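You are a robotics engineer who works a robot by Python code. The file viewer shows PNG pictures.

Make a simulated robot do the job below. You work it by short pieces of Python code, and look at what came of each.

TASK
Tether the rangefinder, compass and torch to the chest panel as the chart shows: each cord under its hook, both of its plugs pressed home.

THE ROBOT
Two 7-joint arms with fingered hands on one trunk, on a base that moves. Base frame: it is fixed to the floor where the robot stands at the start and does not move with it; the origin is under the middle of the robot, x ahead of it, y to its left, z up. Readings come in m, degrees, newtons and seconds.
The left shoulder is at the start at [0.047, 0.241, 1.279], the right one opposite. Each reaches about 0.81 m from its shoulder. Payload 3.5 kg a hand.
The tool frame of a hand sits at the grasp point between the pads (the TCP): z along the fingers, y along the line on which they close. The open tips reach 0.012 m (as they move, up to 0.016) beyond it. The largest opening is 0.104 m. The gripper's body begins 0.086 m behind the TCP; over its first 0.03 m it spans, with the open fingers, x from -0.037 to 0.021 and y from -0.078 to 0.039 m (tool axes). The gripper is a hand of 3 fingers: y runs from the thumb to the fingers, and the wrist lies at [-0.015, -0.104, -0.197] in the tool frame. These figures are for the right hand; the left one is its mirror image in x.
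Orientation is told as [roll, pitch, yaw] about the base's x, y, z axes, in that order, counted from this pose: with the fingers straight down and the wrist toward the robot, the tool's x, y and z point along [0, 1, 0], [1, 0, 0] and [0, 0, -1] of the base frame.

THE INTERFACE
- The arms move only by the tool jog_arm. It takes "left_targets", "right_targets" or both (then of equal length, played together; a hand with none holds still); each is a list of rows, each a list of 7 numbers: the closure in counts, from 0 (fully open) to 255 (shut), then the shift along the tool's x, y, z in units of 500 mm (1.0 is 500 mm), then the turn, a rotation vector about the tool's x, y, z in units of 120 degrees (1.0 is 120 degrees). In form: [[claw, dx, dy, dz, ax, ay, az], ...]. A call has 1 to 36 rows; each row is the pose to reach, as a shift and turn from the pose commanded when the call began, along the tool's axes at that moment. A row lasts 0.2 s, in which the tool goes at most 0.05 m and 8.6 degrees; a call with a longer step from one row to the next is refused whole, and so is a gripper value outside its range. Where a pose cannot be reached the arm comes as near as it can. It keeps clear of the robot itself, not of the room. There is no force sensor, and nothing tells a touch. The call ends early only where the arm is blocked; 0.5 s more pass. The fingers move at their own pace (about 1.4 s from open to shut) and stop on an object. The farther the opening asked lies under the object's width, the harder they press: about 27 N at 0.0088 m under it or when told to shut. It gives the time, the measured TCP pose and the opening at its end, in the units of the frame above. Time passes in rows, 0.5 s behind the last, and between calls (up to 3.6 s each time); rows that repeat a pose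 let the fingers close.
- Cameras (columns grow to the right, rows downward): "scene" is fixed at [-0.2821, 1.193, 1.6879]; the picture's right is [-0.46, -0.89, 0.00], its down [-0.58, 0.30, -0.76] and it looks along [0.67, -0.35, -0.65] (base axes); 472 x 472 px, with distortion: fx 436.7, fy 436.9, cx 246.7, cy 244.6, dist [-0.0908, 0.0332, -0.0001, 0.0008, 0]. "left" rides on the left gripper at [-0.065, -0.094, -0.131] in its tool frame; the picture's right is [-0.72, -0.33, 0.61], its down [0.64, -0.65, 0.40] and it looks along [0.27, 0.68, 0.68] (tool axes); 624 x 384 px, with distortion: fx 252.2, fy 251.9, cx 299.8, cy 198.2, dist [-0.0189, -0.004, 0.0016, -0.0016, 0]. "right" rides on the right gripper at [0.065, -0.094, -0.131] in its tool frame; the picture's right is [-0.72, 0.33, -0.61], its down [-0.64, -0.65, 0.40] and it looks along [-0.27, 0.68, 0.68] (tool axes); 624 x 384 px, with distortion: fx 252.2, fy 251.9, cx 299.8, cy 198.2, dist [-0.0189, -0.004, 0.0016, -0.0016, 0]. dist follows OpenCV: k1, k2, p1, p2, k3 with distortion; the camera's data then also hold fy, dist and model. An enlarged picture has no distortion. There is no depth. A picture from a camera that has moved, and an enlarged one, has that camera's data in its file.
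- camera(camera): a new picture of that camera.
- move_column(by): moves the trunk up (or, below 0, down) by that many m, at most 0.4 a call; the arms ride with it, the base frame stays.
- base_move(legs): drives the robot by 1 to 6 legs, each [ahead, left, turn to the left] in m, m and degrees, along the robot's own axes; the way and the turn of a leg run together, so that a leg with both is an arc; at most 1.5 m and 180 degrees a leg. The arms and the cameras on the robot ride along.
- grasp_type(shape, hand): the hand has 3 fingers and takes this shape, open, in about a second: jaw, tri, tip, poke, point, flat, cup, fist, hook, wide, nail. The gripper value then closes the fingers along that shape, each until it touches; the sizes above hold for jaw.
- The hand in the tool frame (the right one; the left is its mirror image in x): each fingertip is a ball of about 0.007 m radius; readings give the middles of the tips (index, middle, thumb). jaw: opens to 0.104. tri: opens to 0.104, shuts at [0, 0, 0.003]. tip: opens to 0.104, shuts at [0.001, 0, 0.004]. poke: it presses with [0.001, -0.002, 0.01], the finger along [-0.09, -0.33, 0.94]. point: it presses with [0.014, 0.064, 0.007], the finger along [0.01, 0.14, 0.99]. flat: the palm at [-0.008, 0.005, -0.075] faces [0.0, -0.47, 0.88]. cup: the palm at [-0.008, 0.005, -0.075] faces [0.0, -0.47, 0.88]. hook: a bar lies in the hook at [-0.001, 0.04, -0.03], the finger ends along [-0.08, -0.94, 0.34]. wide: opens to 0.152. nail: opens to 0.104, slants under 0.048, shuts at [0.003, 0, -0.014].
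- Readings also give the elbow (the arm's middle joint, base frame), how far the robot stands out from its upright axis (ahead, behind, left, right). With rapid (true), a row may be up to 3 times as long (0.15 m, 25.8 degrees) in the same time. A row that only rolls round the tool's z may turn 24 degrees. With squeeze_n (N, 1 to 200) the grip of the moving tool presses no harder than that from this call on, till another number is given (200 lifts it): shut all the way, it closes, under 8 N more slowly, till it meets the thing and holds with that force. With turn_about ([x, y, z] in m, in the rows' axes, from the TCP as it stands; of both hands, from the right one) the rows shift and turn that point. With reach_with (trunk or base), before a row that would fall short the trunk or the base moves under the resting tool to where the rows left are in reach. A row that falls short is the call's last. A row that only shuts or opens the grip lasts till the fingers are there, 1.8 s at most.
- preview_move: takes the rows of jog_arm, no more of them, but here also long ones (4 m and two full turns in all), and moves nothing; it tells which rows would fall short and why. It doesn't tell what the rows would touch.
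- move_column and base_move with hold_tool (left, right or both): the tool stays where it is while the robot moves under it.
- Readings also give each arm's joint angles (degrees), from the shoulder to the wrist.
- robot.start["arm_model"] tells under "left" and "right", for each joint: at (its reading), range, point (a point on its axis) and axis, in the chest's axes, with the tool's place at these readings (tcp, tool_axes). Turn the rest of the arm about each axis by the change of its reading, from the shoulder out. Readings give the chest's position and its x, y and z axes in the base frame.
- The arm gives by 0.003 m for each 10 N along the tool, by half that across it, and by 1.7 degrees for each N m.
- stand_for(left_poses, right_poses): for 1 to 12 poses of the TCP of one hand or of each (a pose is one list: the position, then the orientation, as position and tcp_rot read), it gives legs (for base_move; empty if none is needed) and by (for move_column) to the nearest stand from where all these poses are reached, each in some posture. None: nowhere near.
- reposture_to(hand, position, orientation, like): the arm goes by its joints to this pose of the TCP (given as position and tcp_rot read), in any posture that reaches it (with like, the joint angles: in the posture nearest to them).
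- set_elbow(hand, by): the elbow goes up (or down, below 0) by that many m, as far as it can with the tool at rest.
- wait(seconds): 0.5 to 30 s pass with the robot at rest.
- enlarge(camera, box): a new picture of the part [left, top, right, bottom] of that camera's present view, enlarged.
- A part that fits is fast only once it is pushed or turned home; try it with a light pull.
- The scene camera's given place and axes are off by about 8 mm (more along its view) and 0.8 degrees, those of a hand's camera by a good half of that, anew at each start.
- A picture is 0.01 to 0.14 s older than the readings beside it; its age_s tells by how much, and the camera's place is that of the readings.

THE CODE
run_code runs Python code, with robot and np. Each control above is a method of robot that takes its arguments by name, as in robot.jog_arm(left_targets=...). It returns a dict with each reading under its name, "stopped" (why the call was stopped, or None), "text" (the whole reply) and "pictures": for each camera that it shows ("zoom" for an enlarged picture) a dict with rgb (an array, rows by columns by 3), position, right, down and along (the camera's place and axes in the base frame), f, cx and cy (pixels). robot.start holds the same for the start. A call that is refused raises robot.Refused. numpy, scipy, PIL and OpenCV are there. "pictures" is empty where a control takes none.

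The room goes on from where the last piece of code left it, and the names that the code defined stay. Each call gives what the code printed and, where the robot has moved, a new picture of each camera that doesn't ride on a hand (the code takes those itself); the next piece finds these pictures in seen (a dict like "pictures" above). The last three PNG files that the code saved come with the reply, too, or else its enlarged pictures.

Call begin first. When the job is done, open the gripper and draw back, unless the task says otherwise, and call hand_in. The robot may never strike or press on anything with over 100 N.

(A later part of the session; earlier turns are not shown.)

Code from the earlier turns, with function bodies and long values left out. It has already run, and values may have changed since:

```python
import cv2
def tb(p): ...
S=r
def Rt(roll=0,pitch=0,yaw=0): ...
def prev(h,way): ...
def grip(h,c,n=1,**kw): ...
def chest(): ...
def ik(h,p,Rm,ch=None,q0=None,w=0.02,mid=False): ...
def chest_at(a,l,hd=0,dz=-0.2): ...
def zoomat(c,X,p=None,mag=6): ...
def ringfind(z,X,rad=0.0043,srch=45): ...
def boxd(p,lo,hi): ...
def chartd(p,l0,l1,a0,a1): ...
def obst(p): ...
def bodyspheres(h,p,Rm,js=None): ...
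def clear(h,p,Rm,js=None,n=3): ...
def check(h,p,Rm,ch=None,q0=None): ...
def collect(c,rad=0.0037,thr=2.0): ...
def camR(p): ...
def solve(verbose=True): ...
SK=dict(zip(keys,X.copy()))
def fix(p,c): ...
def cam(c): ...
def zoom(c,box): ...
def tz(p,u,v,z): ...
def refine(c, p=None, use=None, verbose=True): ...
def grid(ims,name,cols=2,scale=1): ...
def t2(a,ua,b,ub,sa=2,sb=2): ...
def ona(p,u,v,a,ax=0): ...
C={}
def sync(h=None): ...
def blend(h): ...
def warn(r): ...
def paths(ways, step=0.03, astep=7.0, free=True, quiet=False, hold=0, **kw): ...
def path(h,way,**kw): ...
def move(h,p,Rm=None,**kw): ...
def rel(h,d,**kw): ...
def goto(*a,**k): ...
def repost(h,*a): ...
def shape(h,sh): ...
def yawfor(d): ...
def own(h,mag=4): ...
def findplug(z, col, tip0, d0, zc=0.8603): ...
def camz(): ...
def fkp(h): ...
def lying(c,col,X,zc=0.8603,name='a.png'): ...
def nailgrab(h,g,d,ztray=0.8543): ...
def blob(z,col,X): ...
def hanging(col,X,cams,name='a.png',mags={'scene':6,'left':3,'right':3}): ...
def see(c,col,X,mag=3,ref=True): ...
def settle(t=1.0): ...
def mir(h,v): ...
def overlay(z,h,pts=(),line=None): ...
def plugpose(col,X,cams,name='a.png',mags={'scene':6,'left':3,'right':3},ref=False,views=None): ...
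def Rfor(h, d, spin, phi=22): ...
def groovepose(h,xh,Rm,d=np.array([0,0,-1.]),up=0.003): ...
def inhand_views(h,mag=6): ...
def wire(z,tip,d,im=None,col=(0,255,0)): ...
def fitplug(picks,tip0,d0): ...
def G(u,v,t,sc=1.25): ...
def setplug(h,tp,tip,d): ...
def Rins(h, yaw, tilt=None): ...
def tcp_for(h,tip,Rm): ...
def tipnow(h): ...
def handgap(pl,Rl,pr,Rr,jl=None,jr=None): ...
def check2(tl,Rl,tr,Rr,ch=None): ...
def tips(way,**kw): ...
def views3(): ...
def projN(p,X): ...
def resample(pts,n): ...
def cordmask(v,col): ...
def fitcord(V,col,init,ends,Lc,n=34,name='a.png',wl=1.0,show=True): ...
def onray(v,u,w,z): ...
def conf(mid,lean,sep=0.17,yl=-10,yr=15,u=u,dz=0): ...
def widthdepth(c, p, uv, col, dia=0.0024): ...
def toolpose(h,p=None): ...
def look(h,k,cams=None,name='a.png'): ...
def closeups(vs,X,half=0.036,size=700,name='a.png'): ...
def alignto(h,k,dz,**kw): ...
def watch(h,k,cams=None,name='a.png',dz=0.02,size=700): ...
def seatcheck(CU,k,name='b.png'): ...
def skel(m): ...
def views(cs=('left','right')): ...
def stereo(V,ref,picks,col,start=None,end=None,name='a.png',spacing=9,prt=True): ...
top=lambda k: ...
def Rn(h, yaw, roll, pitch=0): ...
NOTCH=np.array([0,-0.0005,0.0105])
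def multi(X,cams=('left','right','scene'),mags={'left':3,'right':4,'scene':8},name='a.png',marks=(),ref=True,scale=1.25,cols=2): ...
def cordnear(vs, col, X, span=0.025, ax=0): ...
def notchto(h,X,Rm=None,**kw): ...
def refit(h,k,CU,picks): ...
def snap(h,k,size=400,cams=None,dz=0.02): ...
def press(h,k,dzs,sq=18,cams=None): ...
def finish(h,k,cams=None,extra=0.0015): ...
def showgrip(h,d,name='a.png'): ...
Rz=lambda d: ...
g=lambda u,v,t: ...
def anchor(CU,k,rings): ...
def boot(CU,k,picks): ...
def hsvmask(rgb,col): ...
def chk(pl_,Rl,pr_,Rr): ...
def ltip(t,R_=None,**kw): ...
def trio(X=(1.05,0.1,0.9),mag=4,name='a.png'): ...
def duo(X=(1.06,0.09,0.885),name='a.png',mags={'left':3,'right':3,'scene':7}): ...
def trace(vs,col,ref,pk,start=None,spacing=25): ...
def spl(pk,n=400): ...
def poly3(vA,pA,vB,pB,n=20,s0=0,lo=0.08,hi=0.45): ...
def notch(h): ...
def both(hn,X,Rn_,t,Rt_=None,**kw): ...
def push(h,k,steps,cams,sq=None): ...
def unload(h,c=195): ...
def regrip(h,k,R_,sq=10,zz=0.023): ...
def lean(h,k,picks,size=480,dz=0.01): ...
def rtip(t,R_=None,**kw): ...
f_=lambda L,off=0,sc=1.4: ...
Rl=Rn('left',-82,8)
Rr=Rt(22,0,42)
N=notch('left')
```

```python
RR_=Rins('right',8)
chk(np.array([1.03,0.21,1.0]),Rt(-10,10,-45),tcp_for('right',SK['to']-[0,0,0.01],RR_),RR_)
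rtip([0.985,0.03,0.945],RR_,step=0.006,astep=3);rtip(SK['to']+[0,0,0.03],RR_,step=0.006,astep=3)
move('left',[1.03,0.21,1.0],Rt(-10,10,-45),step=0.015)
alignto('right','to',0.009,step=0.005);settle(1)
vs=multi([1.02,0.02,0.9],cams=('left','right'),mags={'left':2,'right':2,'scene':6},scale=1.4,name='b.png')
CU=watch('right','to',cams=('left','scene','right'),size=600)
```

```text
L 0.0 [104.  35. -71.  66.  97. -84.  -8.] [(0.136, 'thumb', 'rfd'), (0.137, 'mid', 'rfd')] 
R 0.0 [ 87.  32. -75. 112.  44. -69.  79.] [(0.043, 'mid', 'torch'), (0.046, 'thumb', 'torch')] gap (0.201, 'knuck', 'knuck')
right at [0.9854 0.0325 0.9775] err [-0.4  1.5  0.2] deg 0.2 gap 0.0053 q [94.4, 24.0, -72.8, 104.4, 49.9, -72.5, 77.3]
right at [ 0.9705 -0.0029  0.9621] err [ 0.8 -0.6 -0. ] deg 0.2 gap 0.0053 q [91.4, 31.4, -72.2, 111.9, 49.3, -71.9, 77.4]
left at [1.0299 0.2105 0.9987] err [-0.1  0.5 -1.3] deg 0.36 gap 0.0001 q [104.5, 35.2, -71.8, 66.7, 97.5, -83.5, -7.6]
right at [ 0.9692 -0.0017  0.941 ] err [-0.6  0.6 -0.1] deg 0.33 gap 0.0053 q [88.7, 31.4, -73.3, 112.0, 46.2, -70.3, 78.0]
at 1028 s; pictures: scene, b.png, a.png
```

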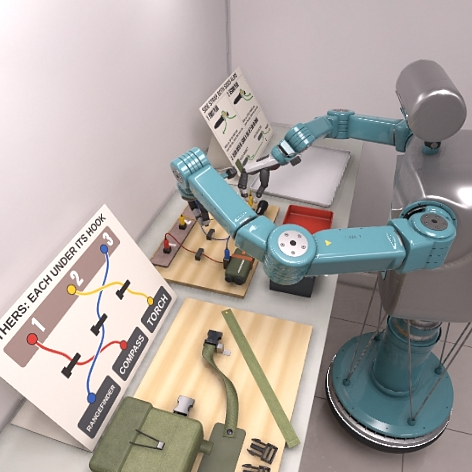

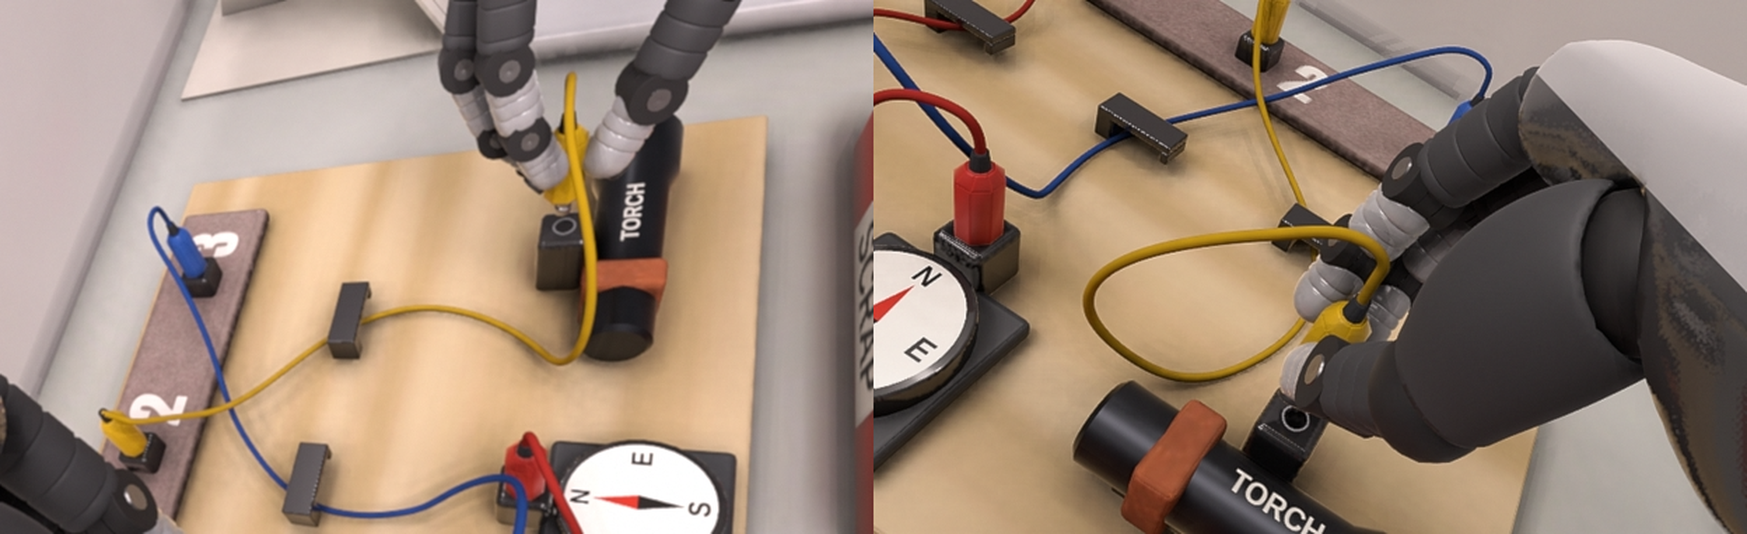

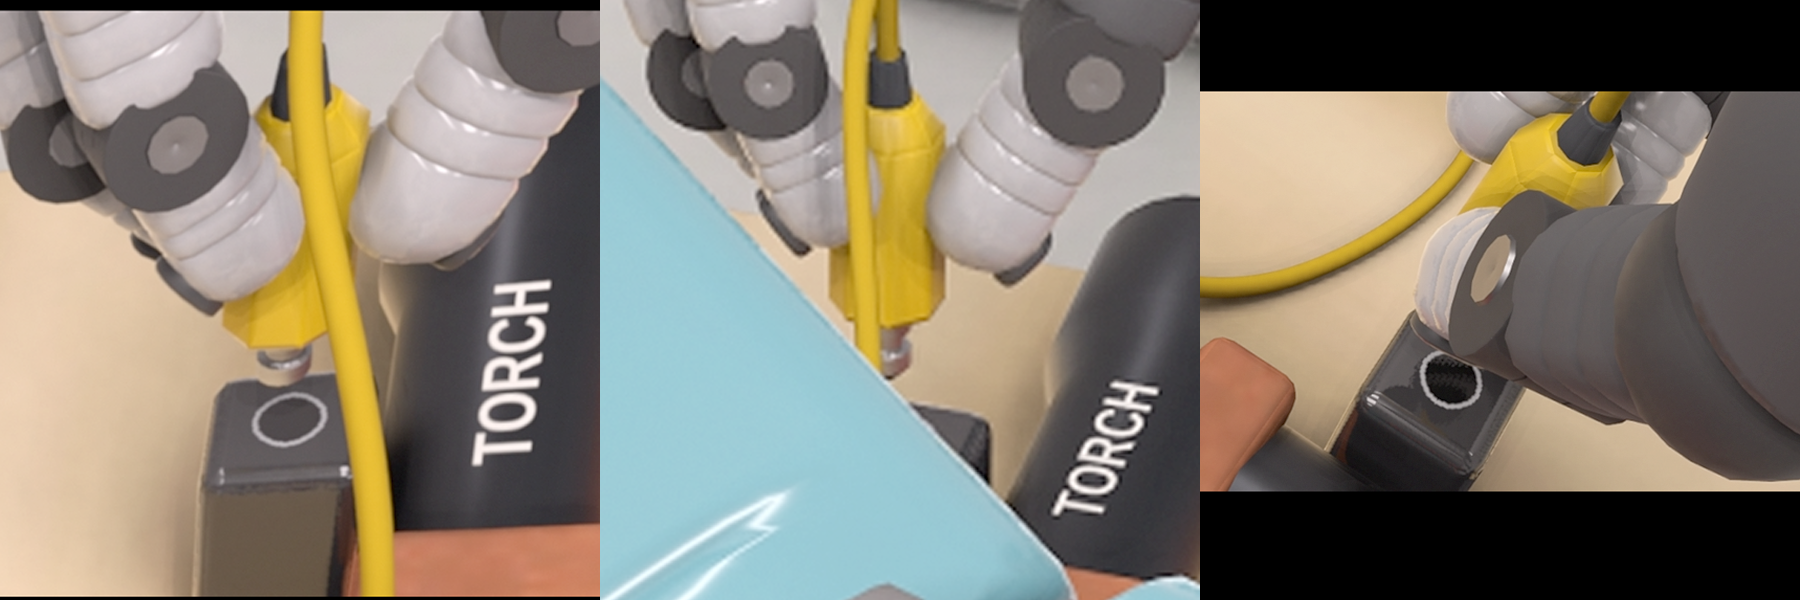

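```python
anchor(CU,'to',{'left':(289,419),'right':(1452,378)});CU['scene']['cx']+=2
refit('right','to',CU,{'left':[(302,50),(302,105),(284,363)],'scene':[(886,54),(887,97),(889,356)],'right':[(1604,110),(1582,142),None]})
alignto('right','to',0.003,step=0.003)
move('left',[0.96,0.19,1.0],Rt(-10,10,-15),step=0.015);settle(1)
CU=watch('right','to',cams=('left','scene','right'),size=600)
```

```text
left ring offset px [ 0.1 -0.7]
right ring offset px [ 1.3 -0.7]
res px [ 1.6  3.2 -1.3 -3.4  1.4 -1.3  0.6  0.4 -0.3  0.5 -1.7  1.8  0.7  0.1  0.5 -1.1]
right tip in tool [-0.008  -0.0038  0.0292] dir in tool [-0.2944 -0.1465  0.9444] world dir [-0.023   0.0507 -0.9984]
tip - socket mm [ 0.7   3.65 10.84]
right at [ 0.9679 -0.0053  0.9338] err [-0.4 -0.9  0.4] deg 0.35 gap 0.0053 q [90.0, 30.9, -75.7, 112.8, 43.9, -72.2, 79.0]
left at [0.9607 0.1883 1.0001] err [ 0.7 -1.7  0.1] deg 0.56 gap 0.0001 q [107.1, 48.0, -75.8, 103.0, 84.4, -80.2, 45.9]
at 1031 s; pictures: scene, a.png
```

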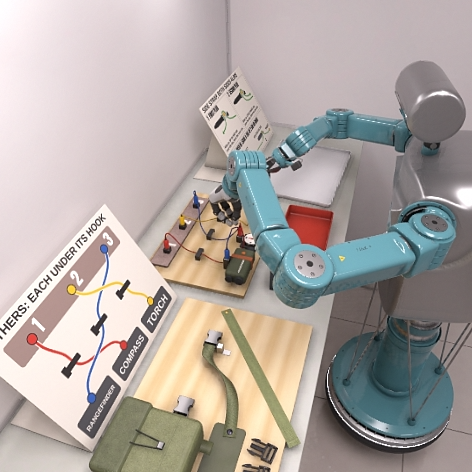

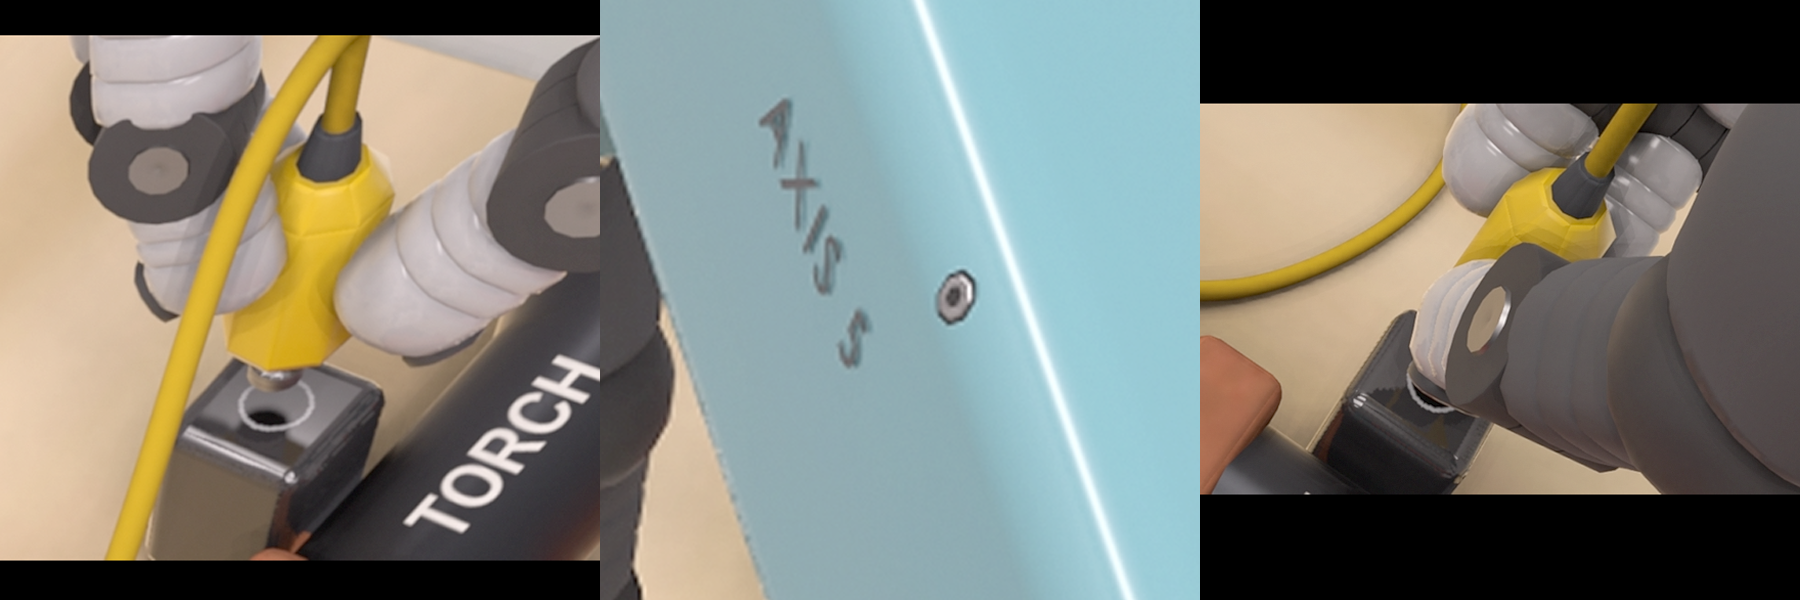

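```python
CUa=CU
move('left',[1.05,0.17,0.99],Rt(-10,10,-60),step=0.015);settle(0.7)
CU=watch('right','to',cams=('left','scene'),size=600)
```

```text
left at [1.0499 0.1701 0.9897] err [-0.1  0.1 -0.3] deg 0.33 gap 0.0001 q [105.3, 21.6, -70.6, 46.8, 99.7, -88.1, -28.5]
at 1033 s; pictures: scene, a.png
```

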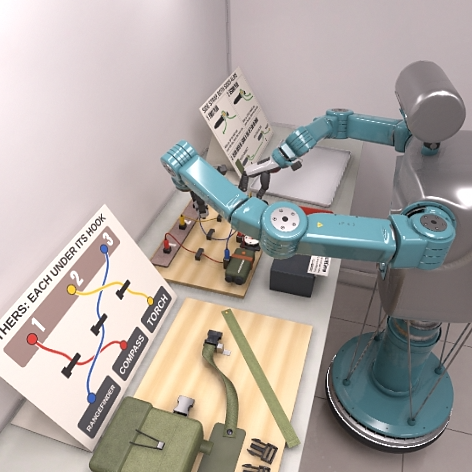

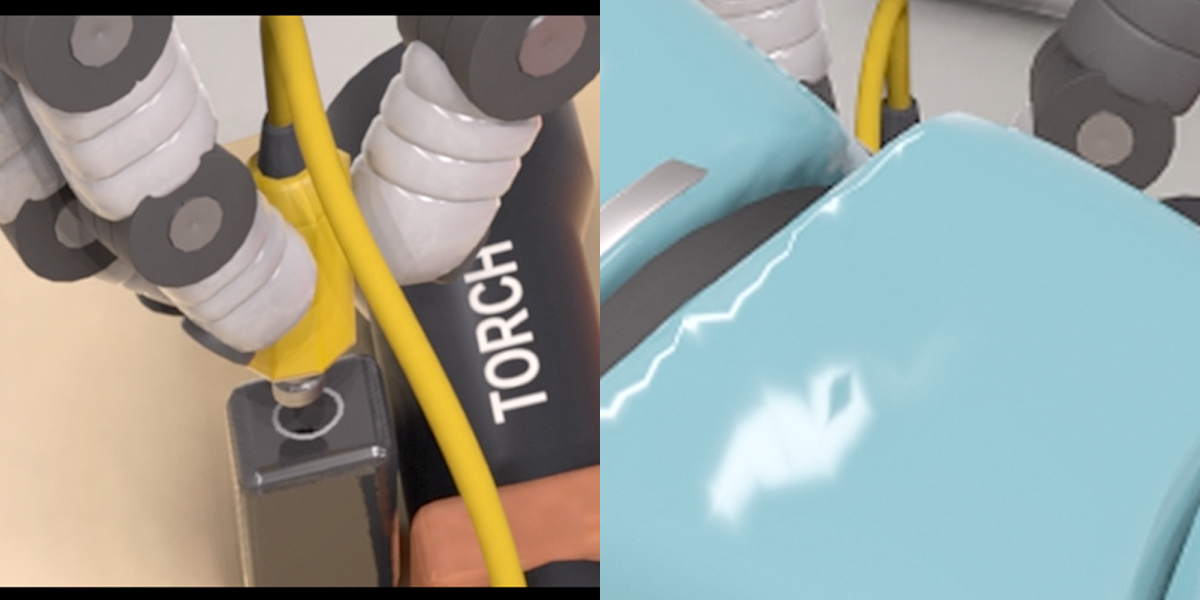

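```python
CU2={'l1':CUa['left'],'l2':CU['left'],'right':CUa['right']}
anchor(CU2,'to',{'l1':(276,407),'l2':(308+600,413)})
refit('right','to',CU2,{'l1':[(341,123),(330,163),(274,374)],'l2':[(284+600,122),(286+600,165),(297+600,386)],'right':[(1596,168),(1577,194),None]})
move('left',[1.01,0.18,0.995],Rt(-10,10,-35),step=0.015)
press('right','to',(0.001,-0.003,-0.007),sq=10,cams=('left','right'))
```

```text
l1 ring offset px [0.4 4.5]
l2 ring offset px [1.3 0.9]
res px [-3.2  7.3 -2.4  6.2 -0.3  1.4  0.2 -4.9  0.  -5.9 -0.9 -1.3  4.9 -1.2  1.9  2. ]
right tip in tool [-0.0083 -0.0026  0.0296] dir in tool [-0.289  -0.1323  0.9481] world dir [ 0.0134  0.008  -0.9999]
tip - socket mm [ 1.19 -0.    2.8 ]
left at [1.0095 0.1799 0.9939] err [-0.5 -0.1 -1.1] deg 0.39 gap 0.0001 q [103.9, 38.2, -73.2, 80.7, 91.9, -79.3, 12.9]
0.001 [-1.   1.7 -0.5] [[0.0078, 0.0059, 0.0031], [-0.0089, 0.0089, 0.0049], [0.0007, -0.0122, 0.0028]]
-0.003 [-0.   0.7  0.5] [[0.0078, 0.0059, 0.0031], [-0.0087, 0.0088, 0.0052], [0.0001, -0.0115, 0.0032]]
-0.007 [-0.7  1.4  0.6] [[0.0083, 0.0047, 0.0026], [-0.0094, 0.0082, 0.0044], [-0.0001, -0.0109, 0.0034]]
at 1038 s; pictures: scene, a.png
```

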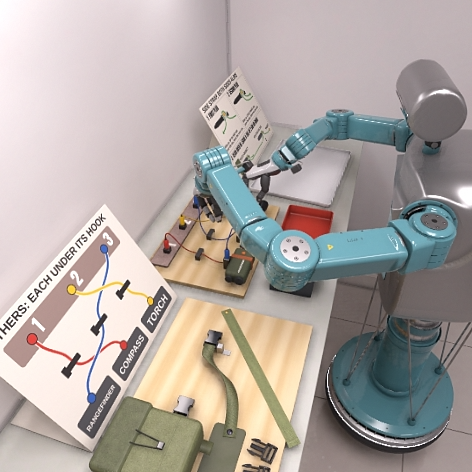

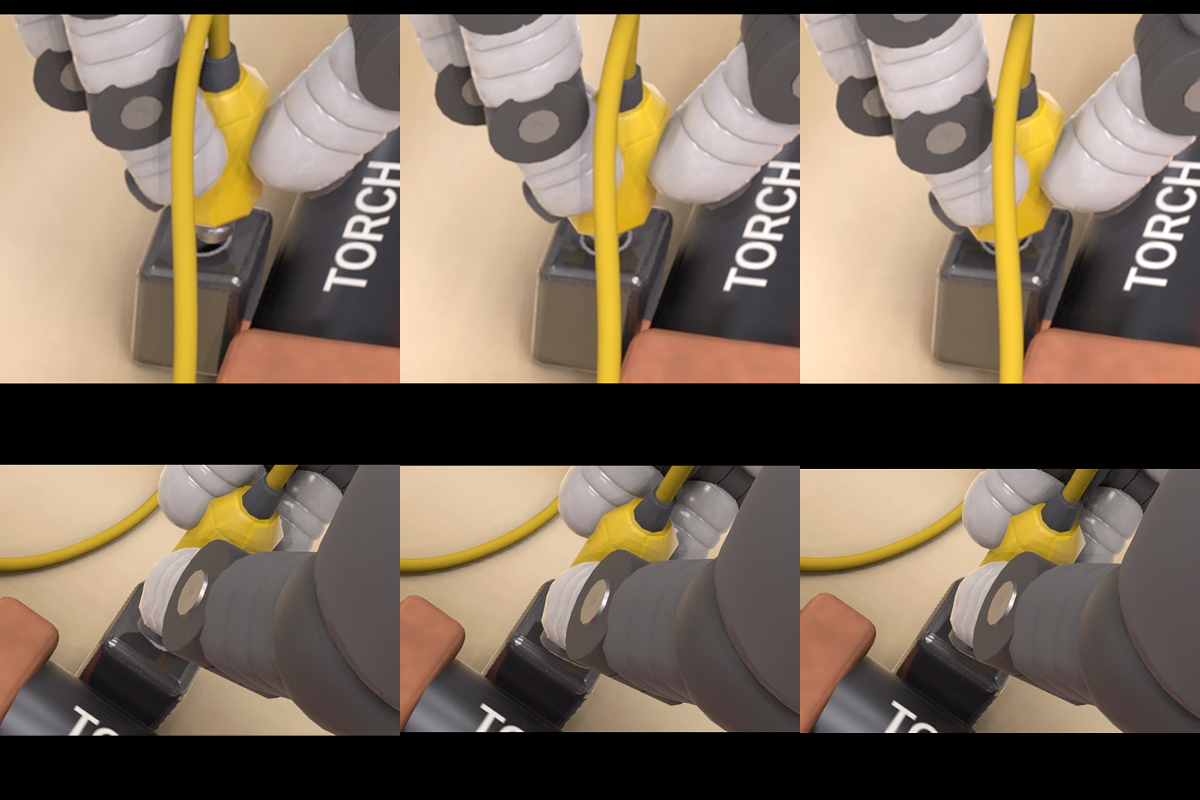

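```python
move('left',[0.96,0.19,1.0],Rt(-10,10,-15),step=0.015);settle(0.7)
CU=watch('right','to',cams=('left','right'),size=700,name='/tmp/t.jpg',dz=0.015);seatcheck(CU,'to','a.png');print(S['right_fingertips'])
```

```text
left at [0.9604 0.1905 0.9995] err [ 0.4  0.5 -0.5] deg 0.36 gap 0.0001 q [107.5, 48.3, -76.3, 102.9, 85.0, -80.0, 45.6]
[[0.0083, 0.0047, 0.0026], [-0.0094, 0.0082, 0.0044], [-0.0001, -0.0109, 0.0034]]
at 1040 s; pictures: scene, a.png
```

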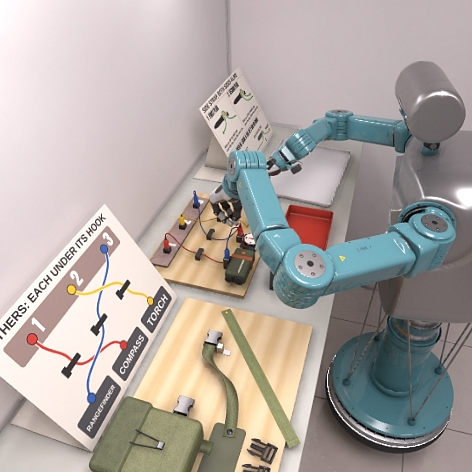

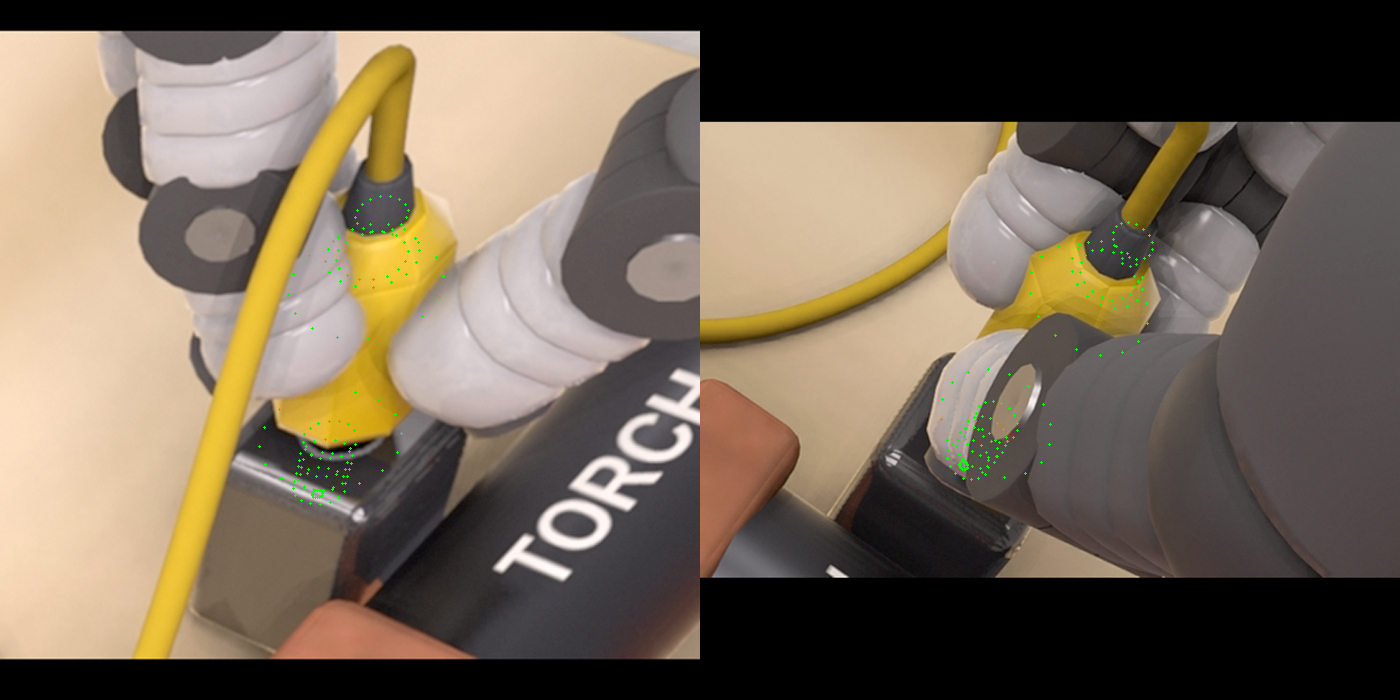

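```python
X=boot(CU,'to',{'left':(387,170),'right':(1134,221)})
sh=-(X-SK['to'])[:2]*0.7;print(sh)
push('right','to',[[sh[0],sh[1],-0.001],-0.002,-0.002],('left','right'),11)
```

```text
boot top - socket mm [-0.3  0.3 39.7] (seated: 0,0,35.3) [0.0014, 0.0014]
[ 0.0002 -0.0002]
[1.2 0.3 1. ] z 0.9236 [[0.0084, 0.004, 0.0031], [-0.0094, 0.0082, 0.0044], [0.0002, -0.0112, 0.002]]
[1.1 0.2 1.4] z 0.922 [[0.0084, 0.004, 0.0031], [-0.0079, 0.0087, 0.0033], [0.0002, -0.0112, 0.002]]
[ 0.9 -0.   2.4] z 0.921 [[0.0084, 0.004, 0.0031], [-0.0079, 0.0087, 0.0033], [0.0002, -0.0112, 0.002]]
at 1044 s; pictures: scene, a.png
```

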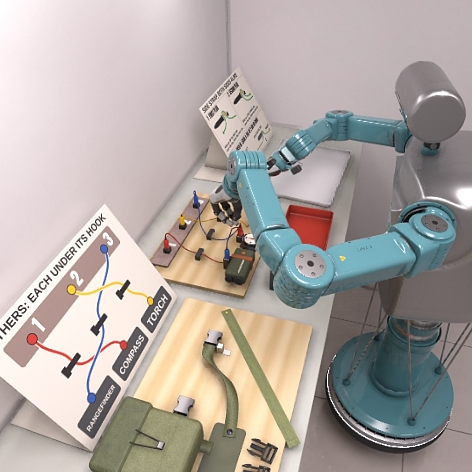

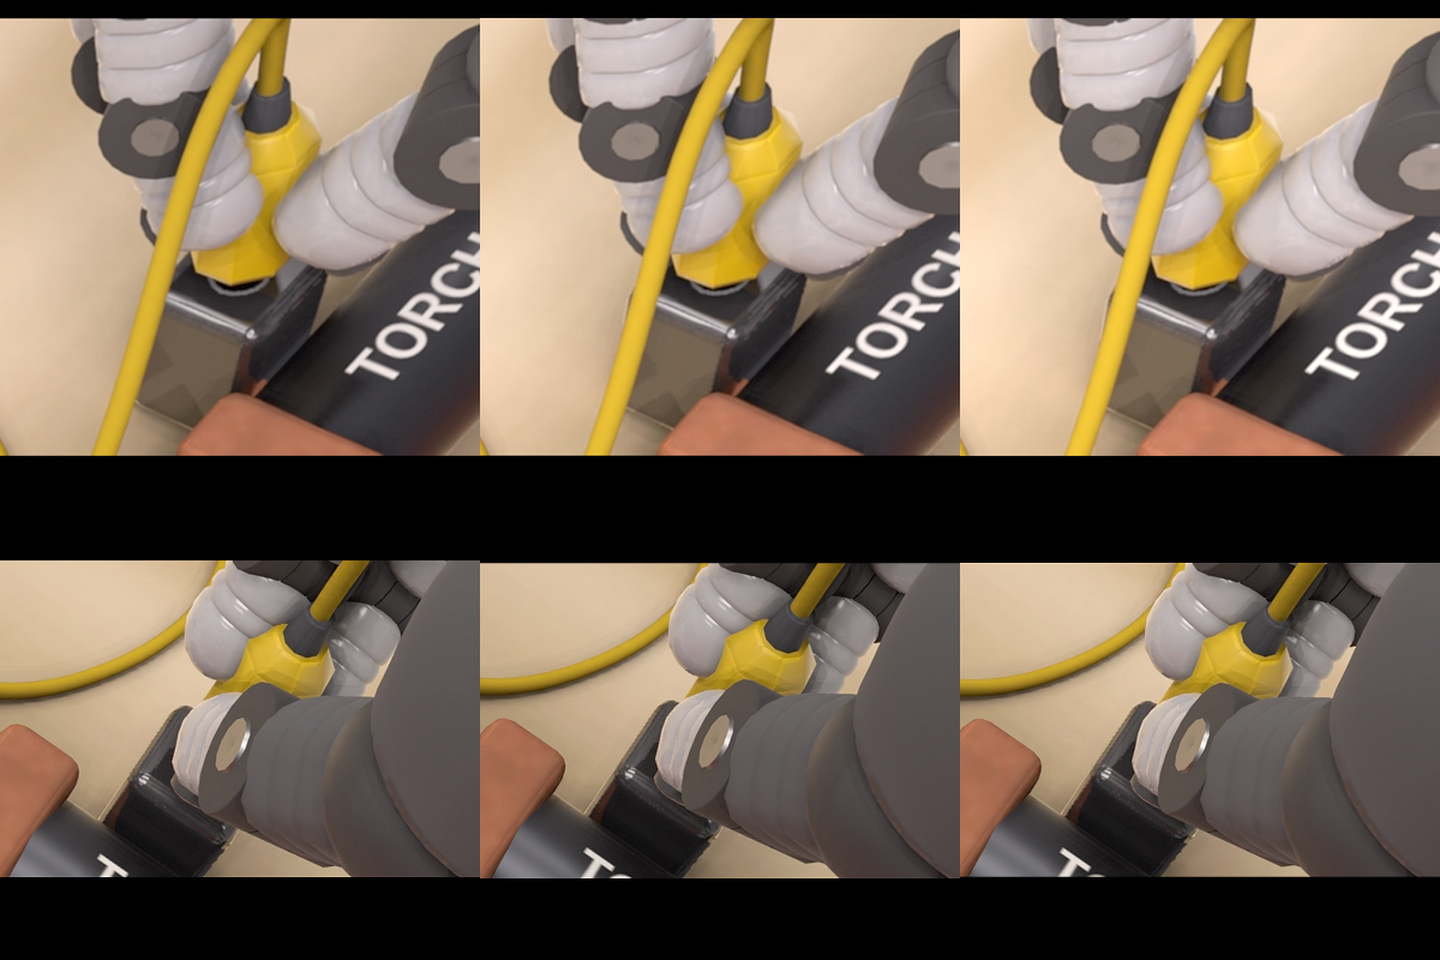

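```python
push('right','to',[-0.0018,-0.0015,-0.0012],('left','right'),11)
```

```text
[0.7 1.  4.1] z 0.9209 [[0.0084, 0.004, 0.0031], [-0.0079, 0.0087, 0.0033], [0.0002, -0.0112, 0.002]]
[1.  0.2 5.5] z 0.9208 [[0.0084, 0.004, 0.0031], [-0.0079, 0.0087, 0.0033], [0.0008, -0.0109, 0.0014]]
[0.4 0.9 5.5] z 0.9196 [[0.0084, 0.004, 0.0031], [-0.0079, 0.0087, 0.0033], [0.0008, -0.0109, 0.0014]]
at 1046 s; pictures: scene, a.png
```

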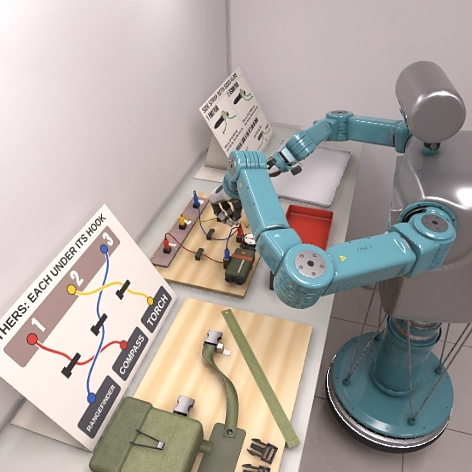

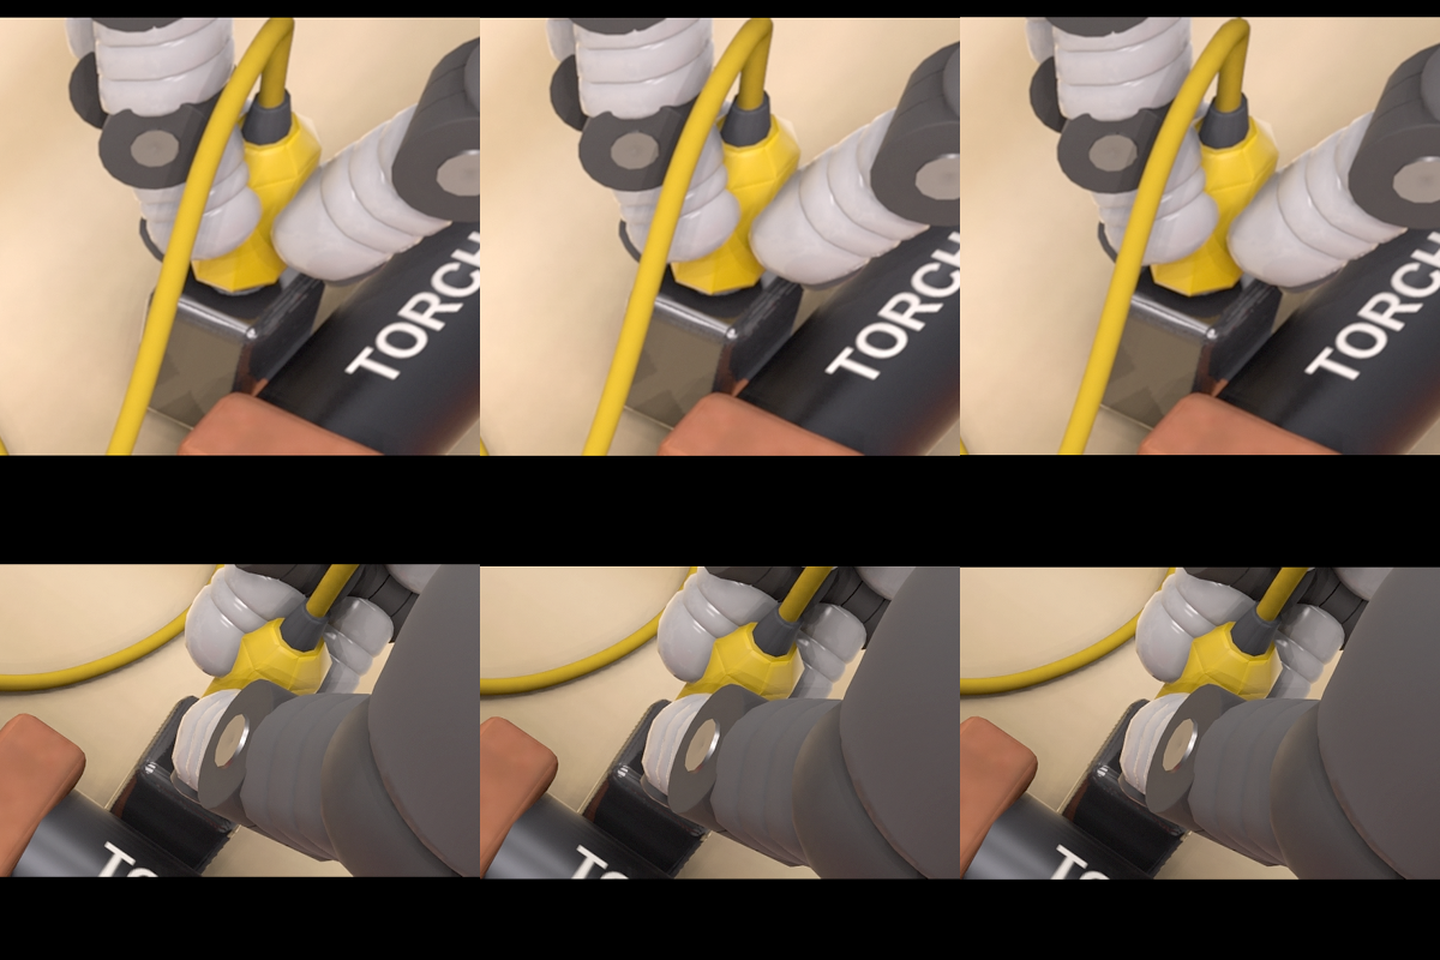

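```python
def twoviews(k,h='left',poses=(([0.96,0.19,1.0],Rt(-10,10,-15)),([1.05,0.17,0.99],Rt(-10,10,-60))),size=700,dz=0.015):
    out={}
    for i,(p_,R_) in enumerate(poses):
        if np.linalg.norm(C[h][0]-p_)>0.005: move(h,p_,R_,step=0.02,quiet=True);settle(0.7)
        out['v%d'%i]=watch(h,k,cams=(h,),size=size,name='/tmp/t.jpg',dz=dz)[h]
    seatcheck(out,k,'a.png');return out
CU=twoviews('to')
```

```text
at 1049 s; pictures: scene, a.png
```

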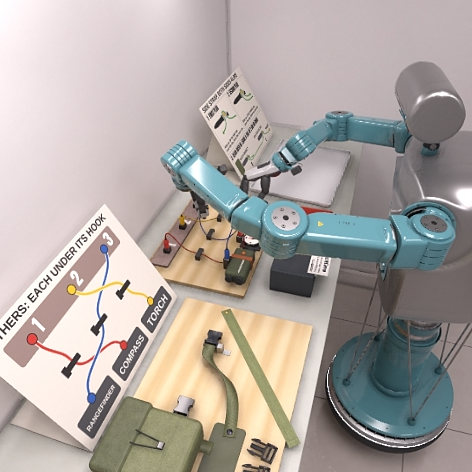

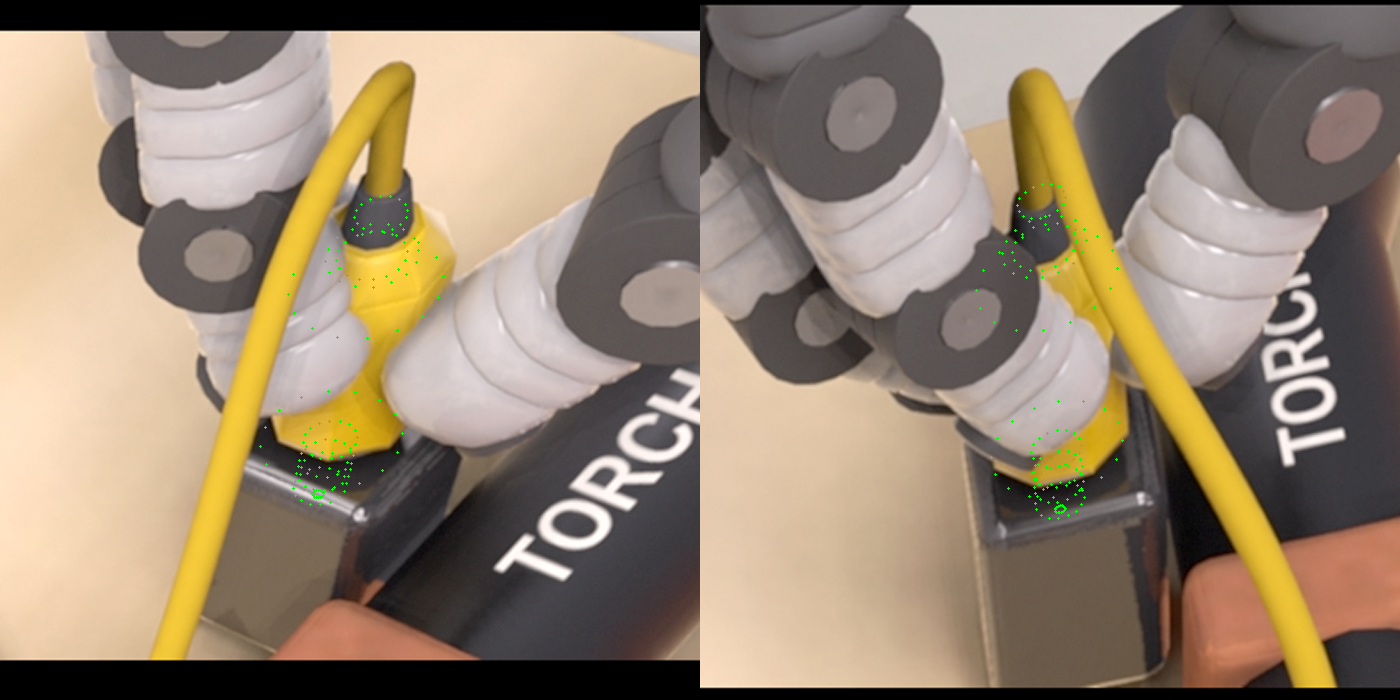

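```python
X=boot(CU,'to',{'v0':(386,186-5),'v1':(1033-1,203-1)})
sh=np.clip(-(X-SK['to'])[:2]*0.6,-0.0015,0.0015);print(sh)
move('left',[0.96,0.19,1.0],Rt(-10,10,-15),step=0.02,quiet=True)
push('right','to',[[sh[0],sh[1],-0.0005],-0.001,-0.001],('left',),11)
```

```text
boot top - socket mm [ 1.2 -2.  35.1] (seated: 0,0,35.3) [0.0013, 0.0013]
[-0.0007  0.0012]
[-0.2 -0.2  3.7] z 0.9173 [[0.009, 0.004, 0.0037], [-0.0079, 0.0087, 0.0033], [0.0008, -0.0109, 0.0014]]
[-0.2 -0.2  4.7] z 0.9173 [[0.009, 0.004, 0.0037], [-0.0079, 0.0087, 0.0033], [0.0008, -0.0109, 0.0014]]
[ 0.  -0.9  5.2] z 0.9168 [[0.009, 0.004, 0.0037], [-0.0079, 0.0087, 0.0033], [0.0008, -0.0109, 0.0014]]
at 1053 s; pictures: scene, a.png
```

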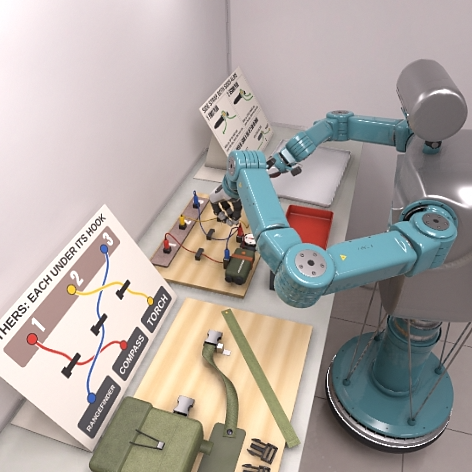

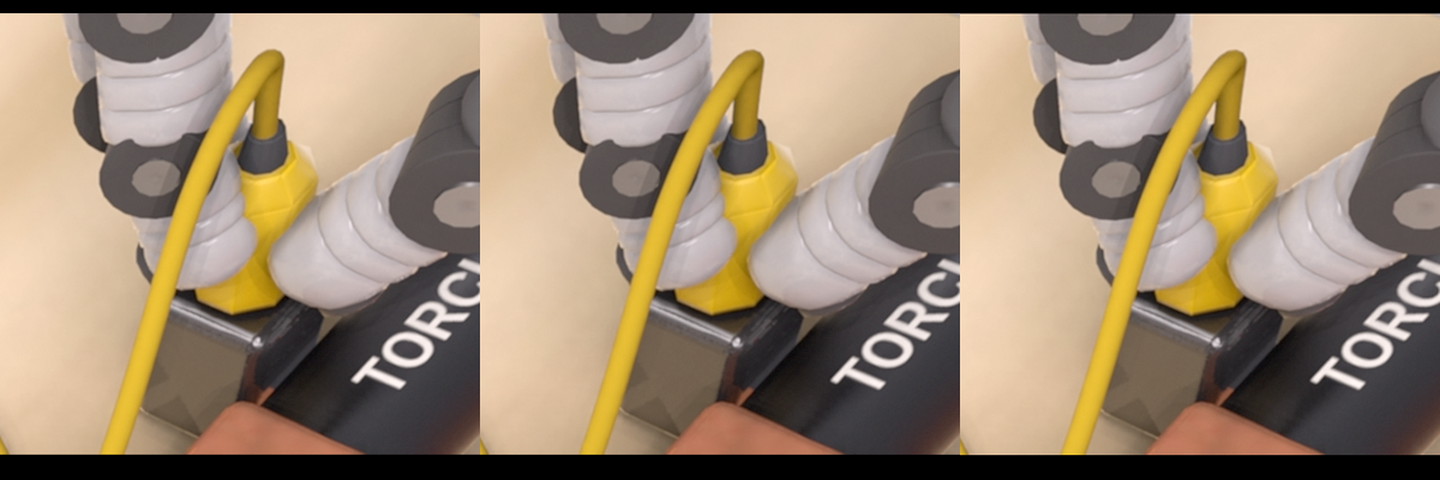

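```python
finish('right','to',cams=('left','right'),extra=0.001)
```

```text
give [ 0.1 -0.7  5.1]
pull give [-0.4  0.5 -1.5]
right gap 0.0267 [[0.0083, 0.0199, 0.0039], [-0.0087, 0.0209, 0.0041], [0.0001, -0.022, 0.0031]]
at 1059 s; pictures: scene, a.png
```

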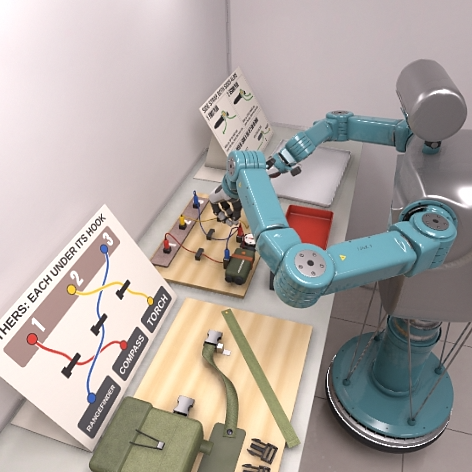

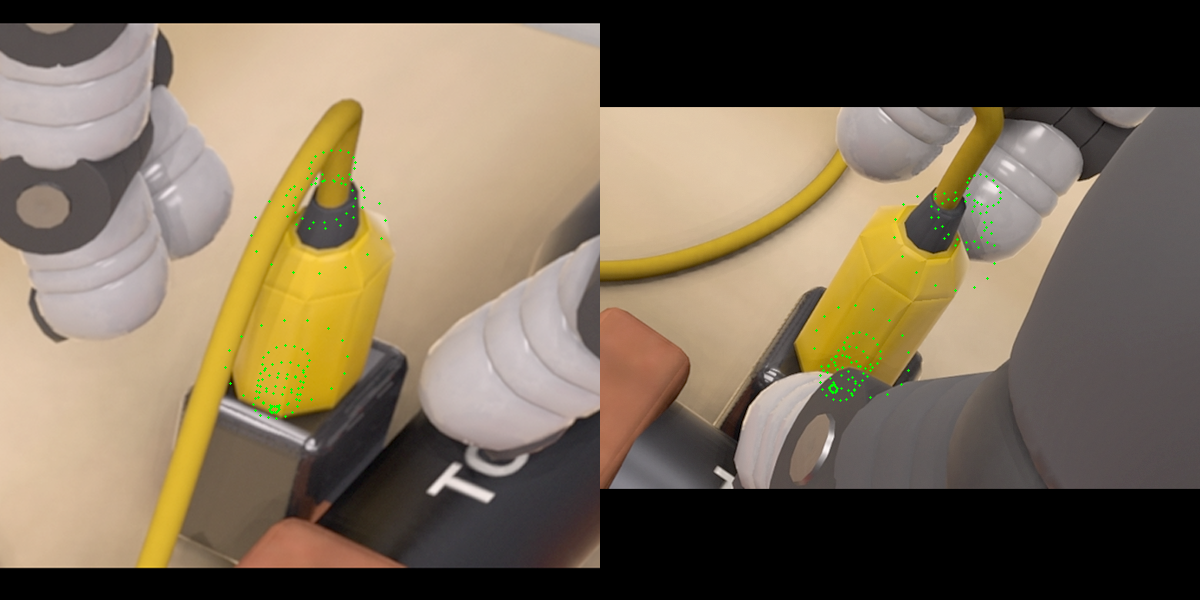

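```python
rel('right',[0,-0.008,0.03],step=0.01);rel('right',[0,-0.025,0.04],step=0.01)
move('left',[0.93,0.36,1.08],Rt(-10,0,-10),step=0.025)
move('right',[0.96,-0.08,1.04],Rt(10,10,15),step=0.02);grip('right',255,squeeze_n=2);settle(0.7)
V=views(('right',));zs=zoomat('scene',np.array([1.04,0.11,0.89]),None,3.8)
grid([V['right']['rgb'],zs['rgb']],'a.png',2,1.6)
for p_,R_ in (([0.99,-0.10,0.975],Rt(0,-40,20)),([0.95,-0.12,0.96],Rt(0,-45,35)),([1.02,-0.08,0.975],Rt(0,-35,30))):
    check('right',np.array(p_),R_);print('  cam',np.array(p_)+R_@[0.065,-0.094,-0.131])
```

```text
right at [ 0.967  -0.0116  0.9467] err [-0.1  0.1 -0. ] deg 0.41 gap 0.0267 q [90.5, 31.6, -74.0, 113.3, 46.1, -73.8, 77.4]
right at [ 0.9673 -0.0364  0.9865] err [ 0.2  0.3 -0.2] deg 0.42 gap 0.0267 q [95.7, 35.5, -70.9, 114.4, 53.9, -75.4, 74.2]
left at [0.9292 0.3604 1.0799] err [-0.8  0.4 -0.1] deg 0.51 gap 0.0001 q [111.1, 73.6, -66.6, 104.1, 93.8, -82.5, 26.6]
right at [ 0.9614 -0.0787  1.04  ] err [ 1.4  1.3 -0. ] deg 0.32 gap 0.0267 q [106.7, 31.6, -68.3, 94.3, 81.4, -88.6, 49.5]
right gap 0.0001 [[0.0087, 0.0024, 0.0042], [-0.0091, 0.003, 0.0046], [-0.0001, -0.0073, 0.0036]]
right [ 0.99  -0.1    0.975] err 0.0 [ 80.  51. -73. 128.   9. -57.  72.] [(0.087, 'thumb', 'torch'), (0.106, 'camera', 'redtray'), (0.112, 'thumb', 'redtray')]
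  cam [ 0.821  -0.0923  1.0149]
right [ 0.95 -0.12  0.96] err 0.0 [ 62.  64. -61. 131.   8. -28.  65.] [(0.081, 'camera', 'redtray'), (0.083, 'thumb', 'redtray'), (0.094, 'thumb', 'torch')]
  cam [ 0.7824 -0.158   0.9862]
right [ 1.02  -0.08   0.975] err 0.0 [ 82.  47. -70. 116.  29. -44.  53.] [(0.087, 'thumb', 'torch'), (0.113, 'mid', 'Rchart'), (0.114, 'camera', 'torch')]
  cam [ 0.8557 -0.0998  1.0284]
at 1068 s; pictures: scene, a.png
```

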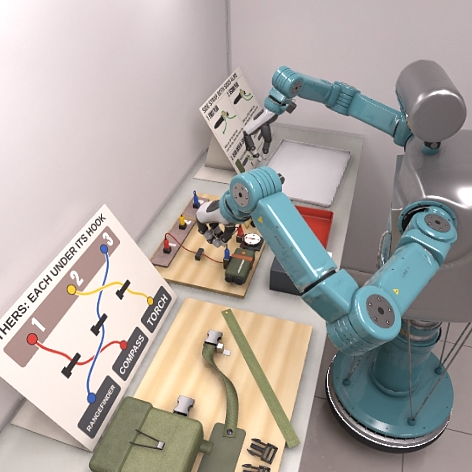

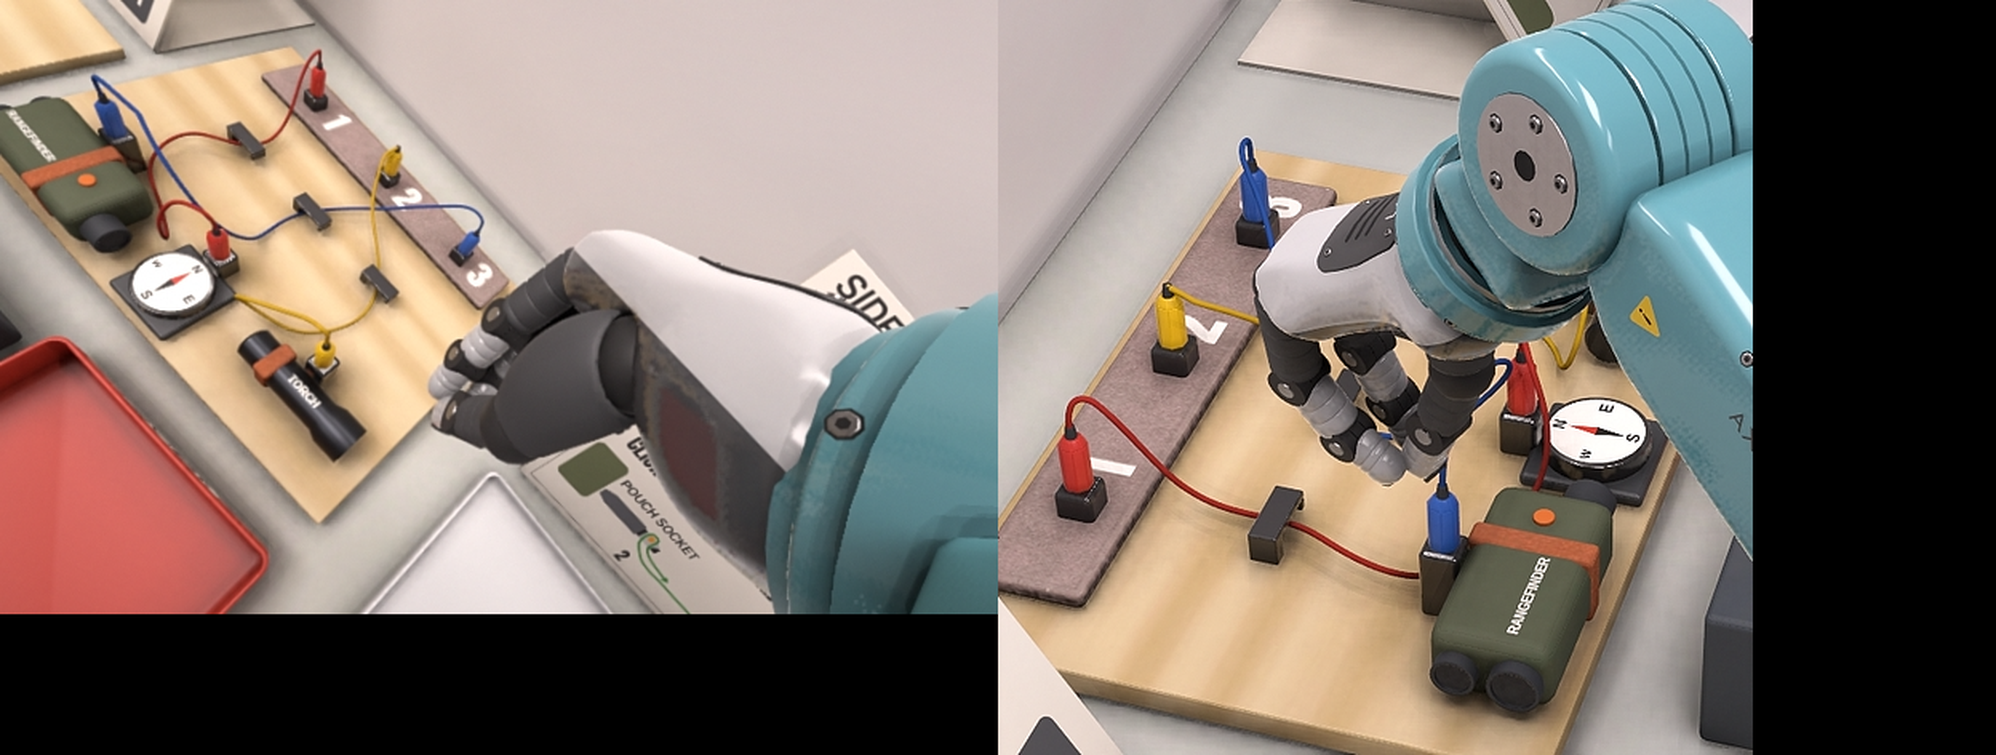

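```python
way=[([0.99,-0.10,1.01],Rt(5,-15,22)),([1.0,-0.11,0.965],Rt(0,-40,30))]
check('right',np.array(way[-1][0]),way[-1][1]);prev('right',way)
path('right',way,step=0.015,astep=4);settle(1)
def six(c,name='a.png',half=0.024,size=560):
    p=cam(c);f=refine(c,p,verbose=False);ims=[];out={}
    for k in ('s1','s2','s3','rf','co','to'):
        z=zoomat(c,SK[k]+[0,0,0.004],p,6)
        if z is None: ims.append(np.zeros((size,size,3),np.uint8));continue
        q=closeups({c:f(z)},SK[k]+[0,0,0.004],half=half,size=size,name='/tmp/t.jpg')[c];out[k]=q
        im=(255*(q['rgb']/255.)**0.6).astype(np.uint8);cv2.putText(im,k,(8,28),0,1,(0,0,0),2);ims.append(im)
        v=tb(p['position'])-SK[k];print(k,'elev',round(np.degrees(np.arctan2(v[2],np.hypot(*v[:2])))),'dist',round(np.linalg.norm(v),3))
    grid(ims,name,3);return out
O=six('right')
```

```text
right [ 1.    -0.11   0.965] err 0.0 [ 73.  55. -67. 122.  19. -37.  58.] [(0.09, 'thumb', 'torch'), (0.096, 'camera', 'redtray'), (0.105, 'mid', 'Rchart')]
every row is in reach
right fingertips at the last pose, as now bent (base frame): [[0.763, 0.652, 0.963], [0.78, 0.648, 0.963], [0.77, 0.642, 0.958]]
right at [ 0.9987 -0.1102  0.965 ] err [-1.3 -0.2 -0. ] deg 0.31 gap 0.0001 q [72.4, 55.5, -65.2, 122.4, 19.3, -37.2, 57.5]
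s1 elev 14 dist 0.492
s2 elev 16 dist 0.42
s3 elev 19 dist 0.367
rf elev 15 dist 0.401
co elev 23 dist 0.308
to elev 30 dist 0.223
at 1072 s; pictures: scene, a.png
```

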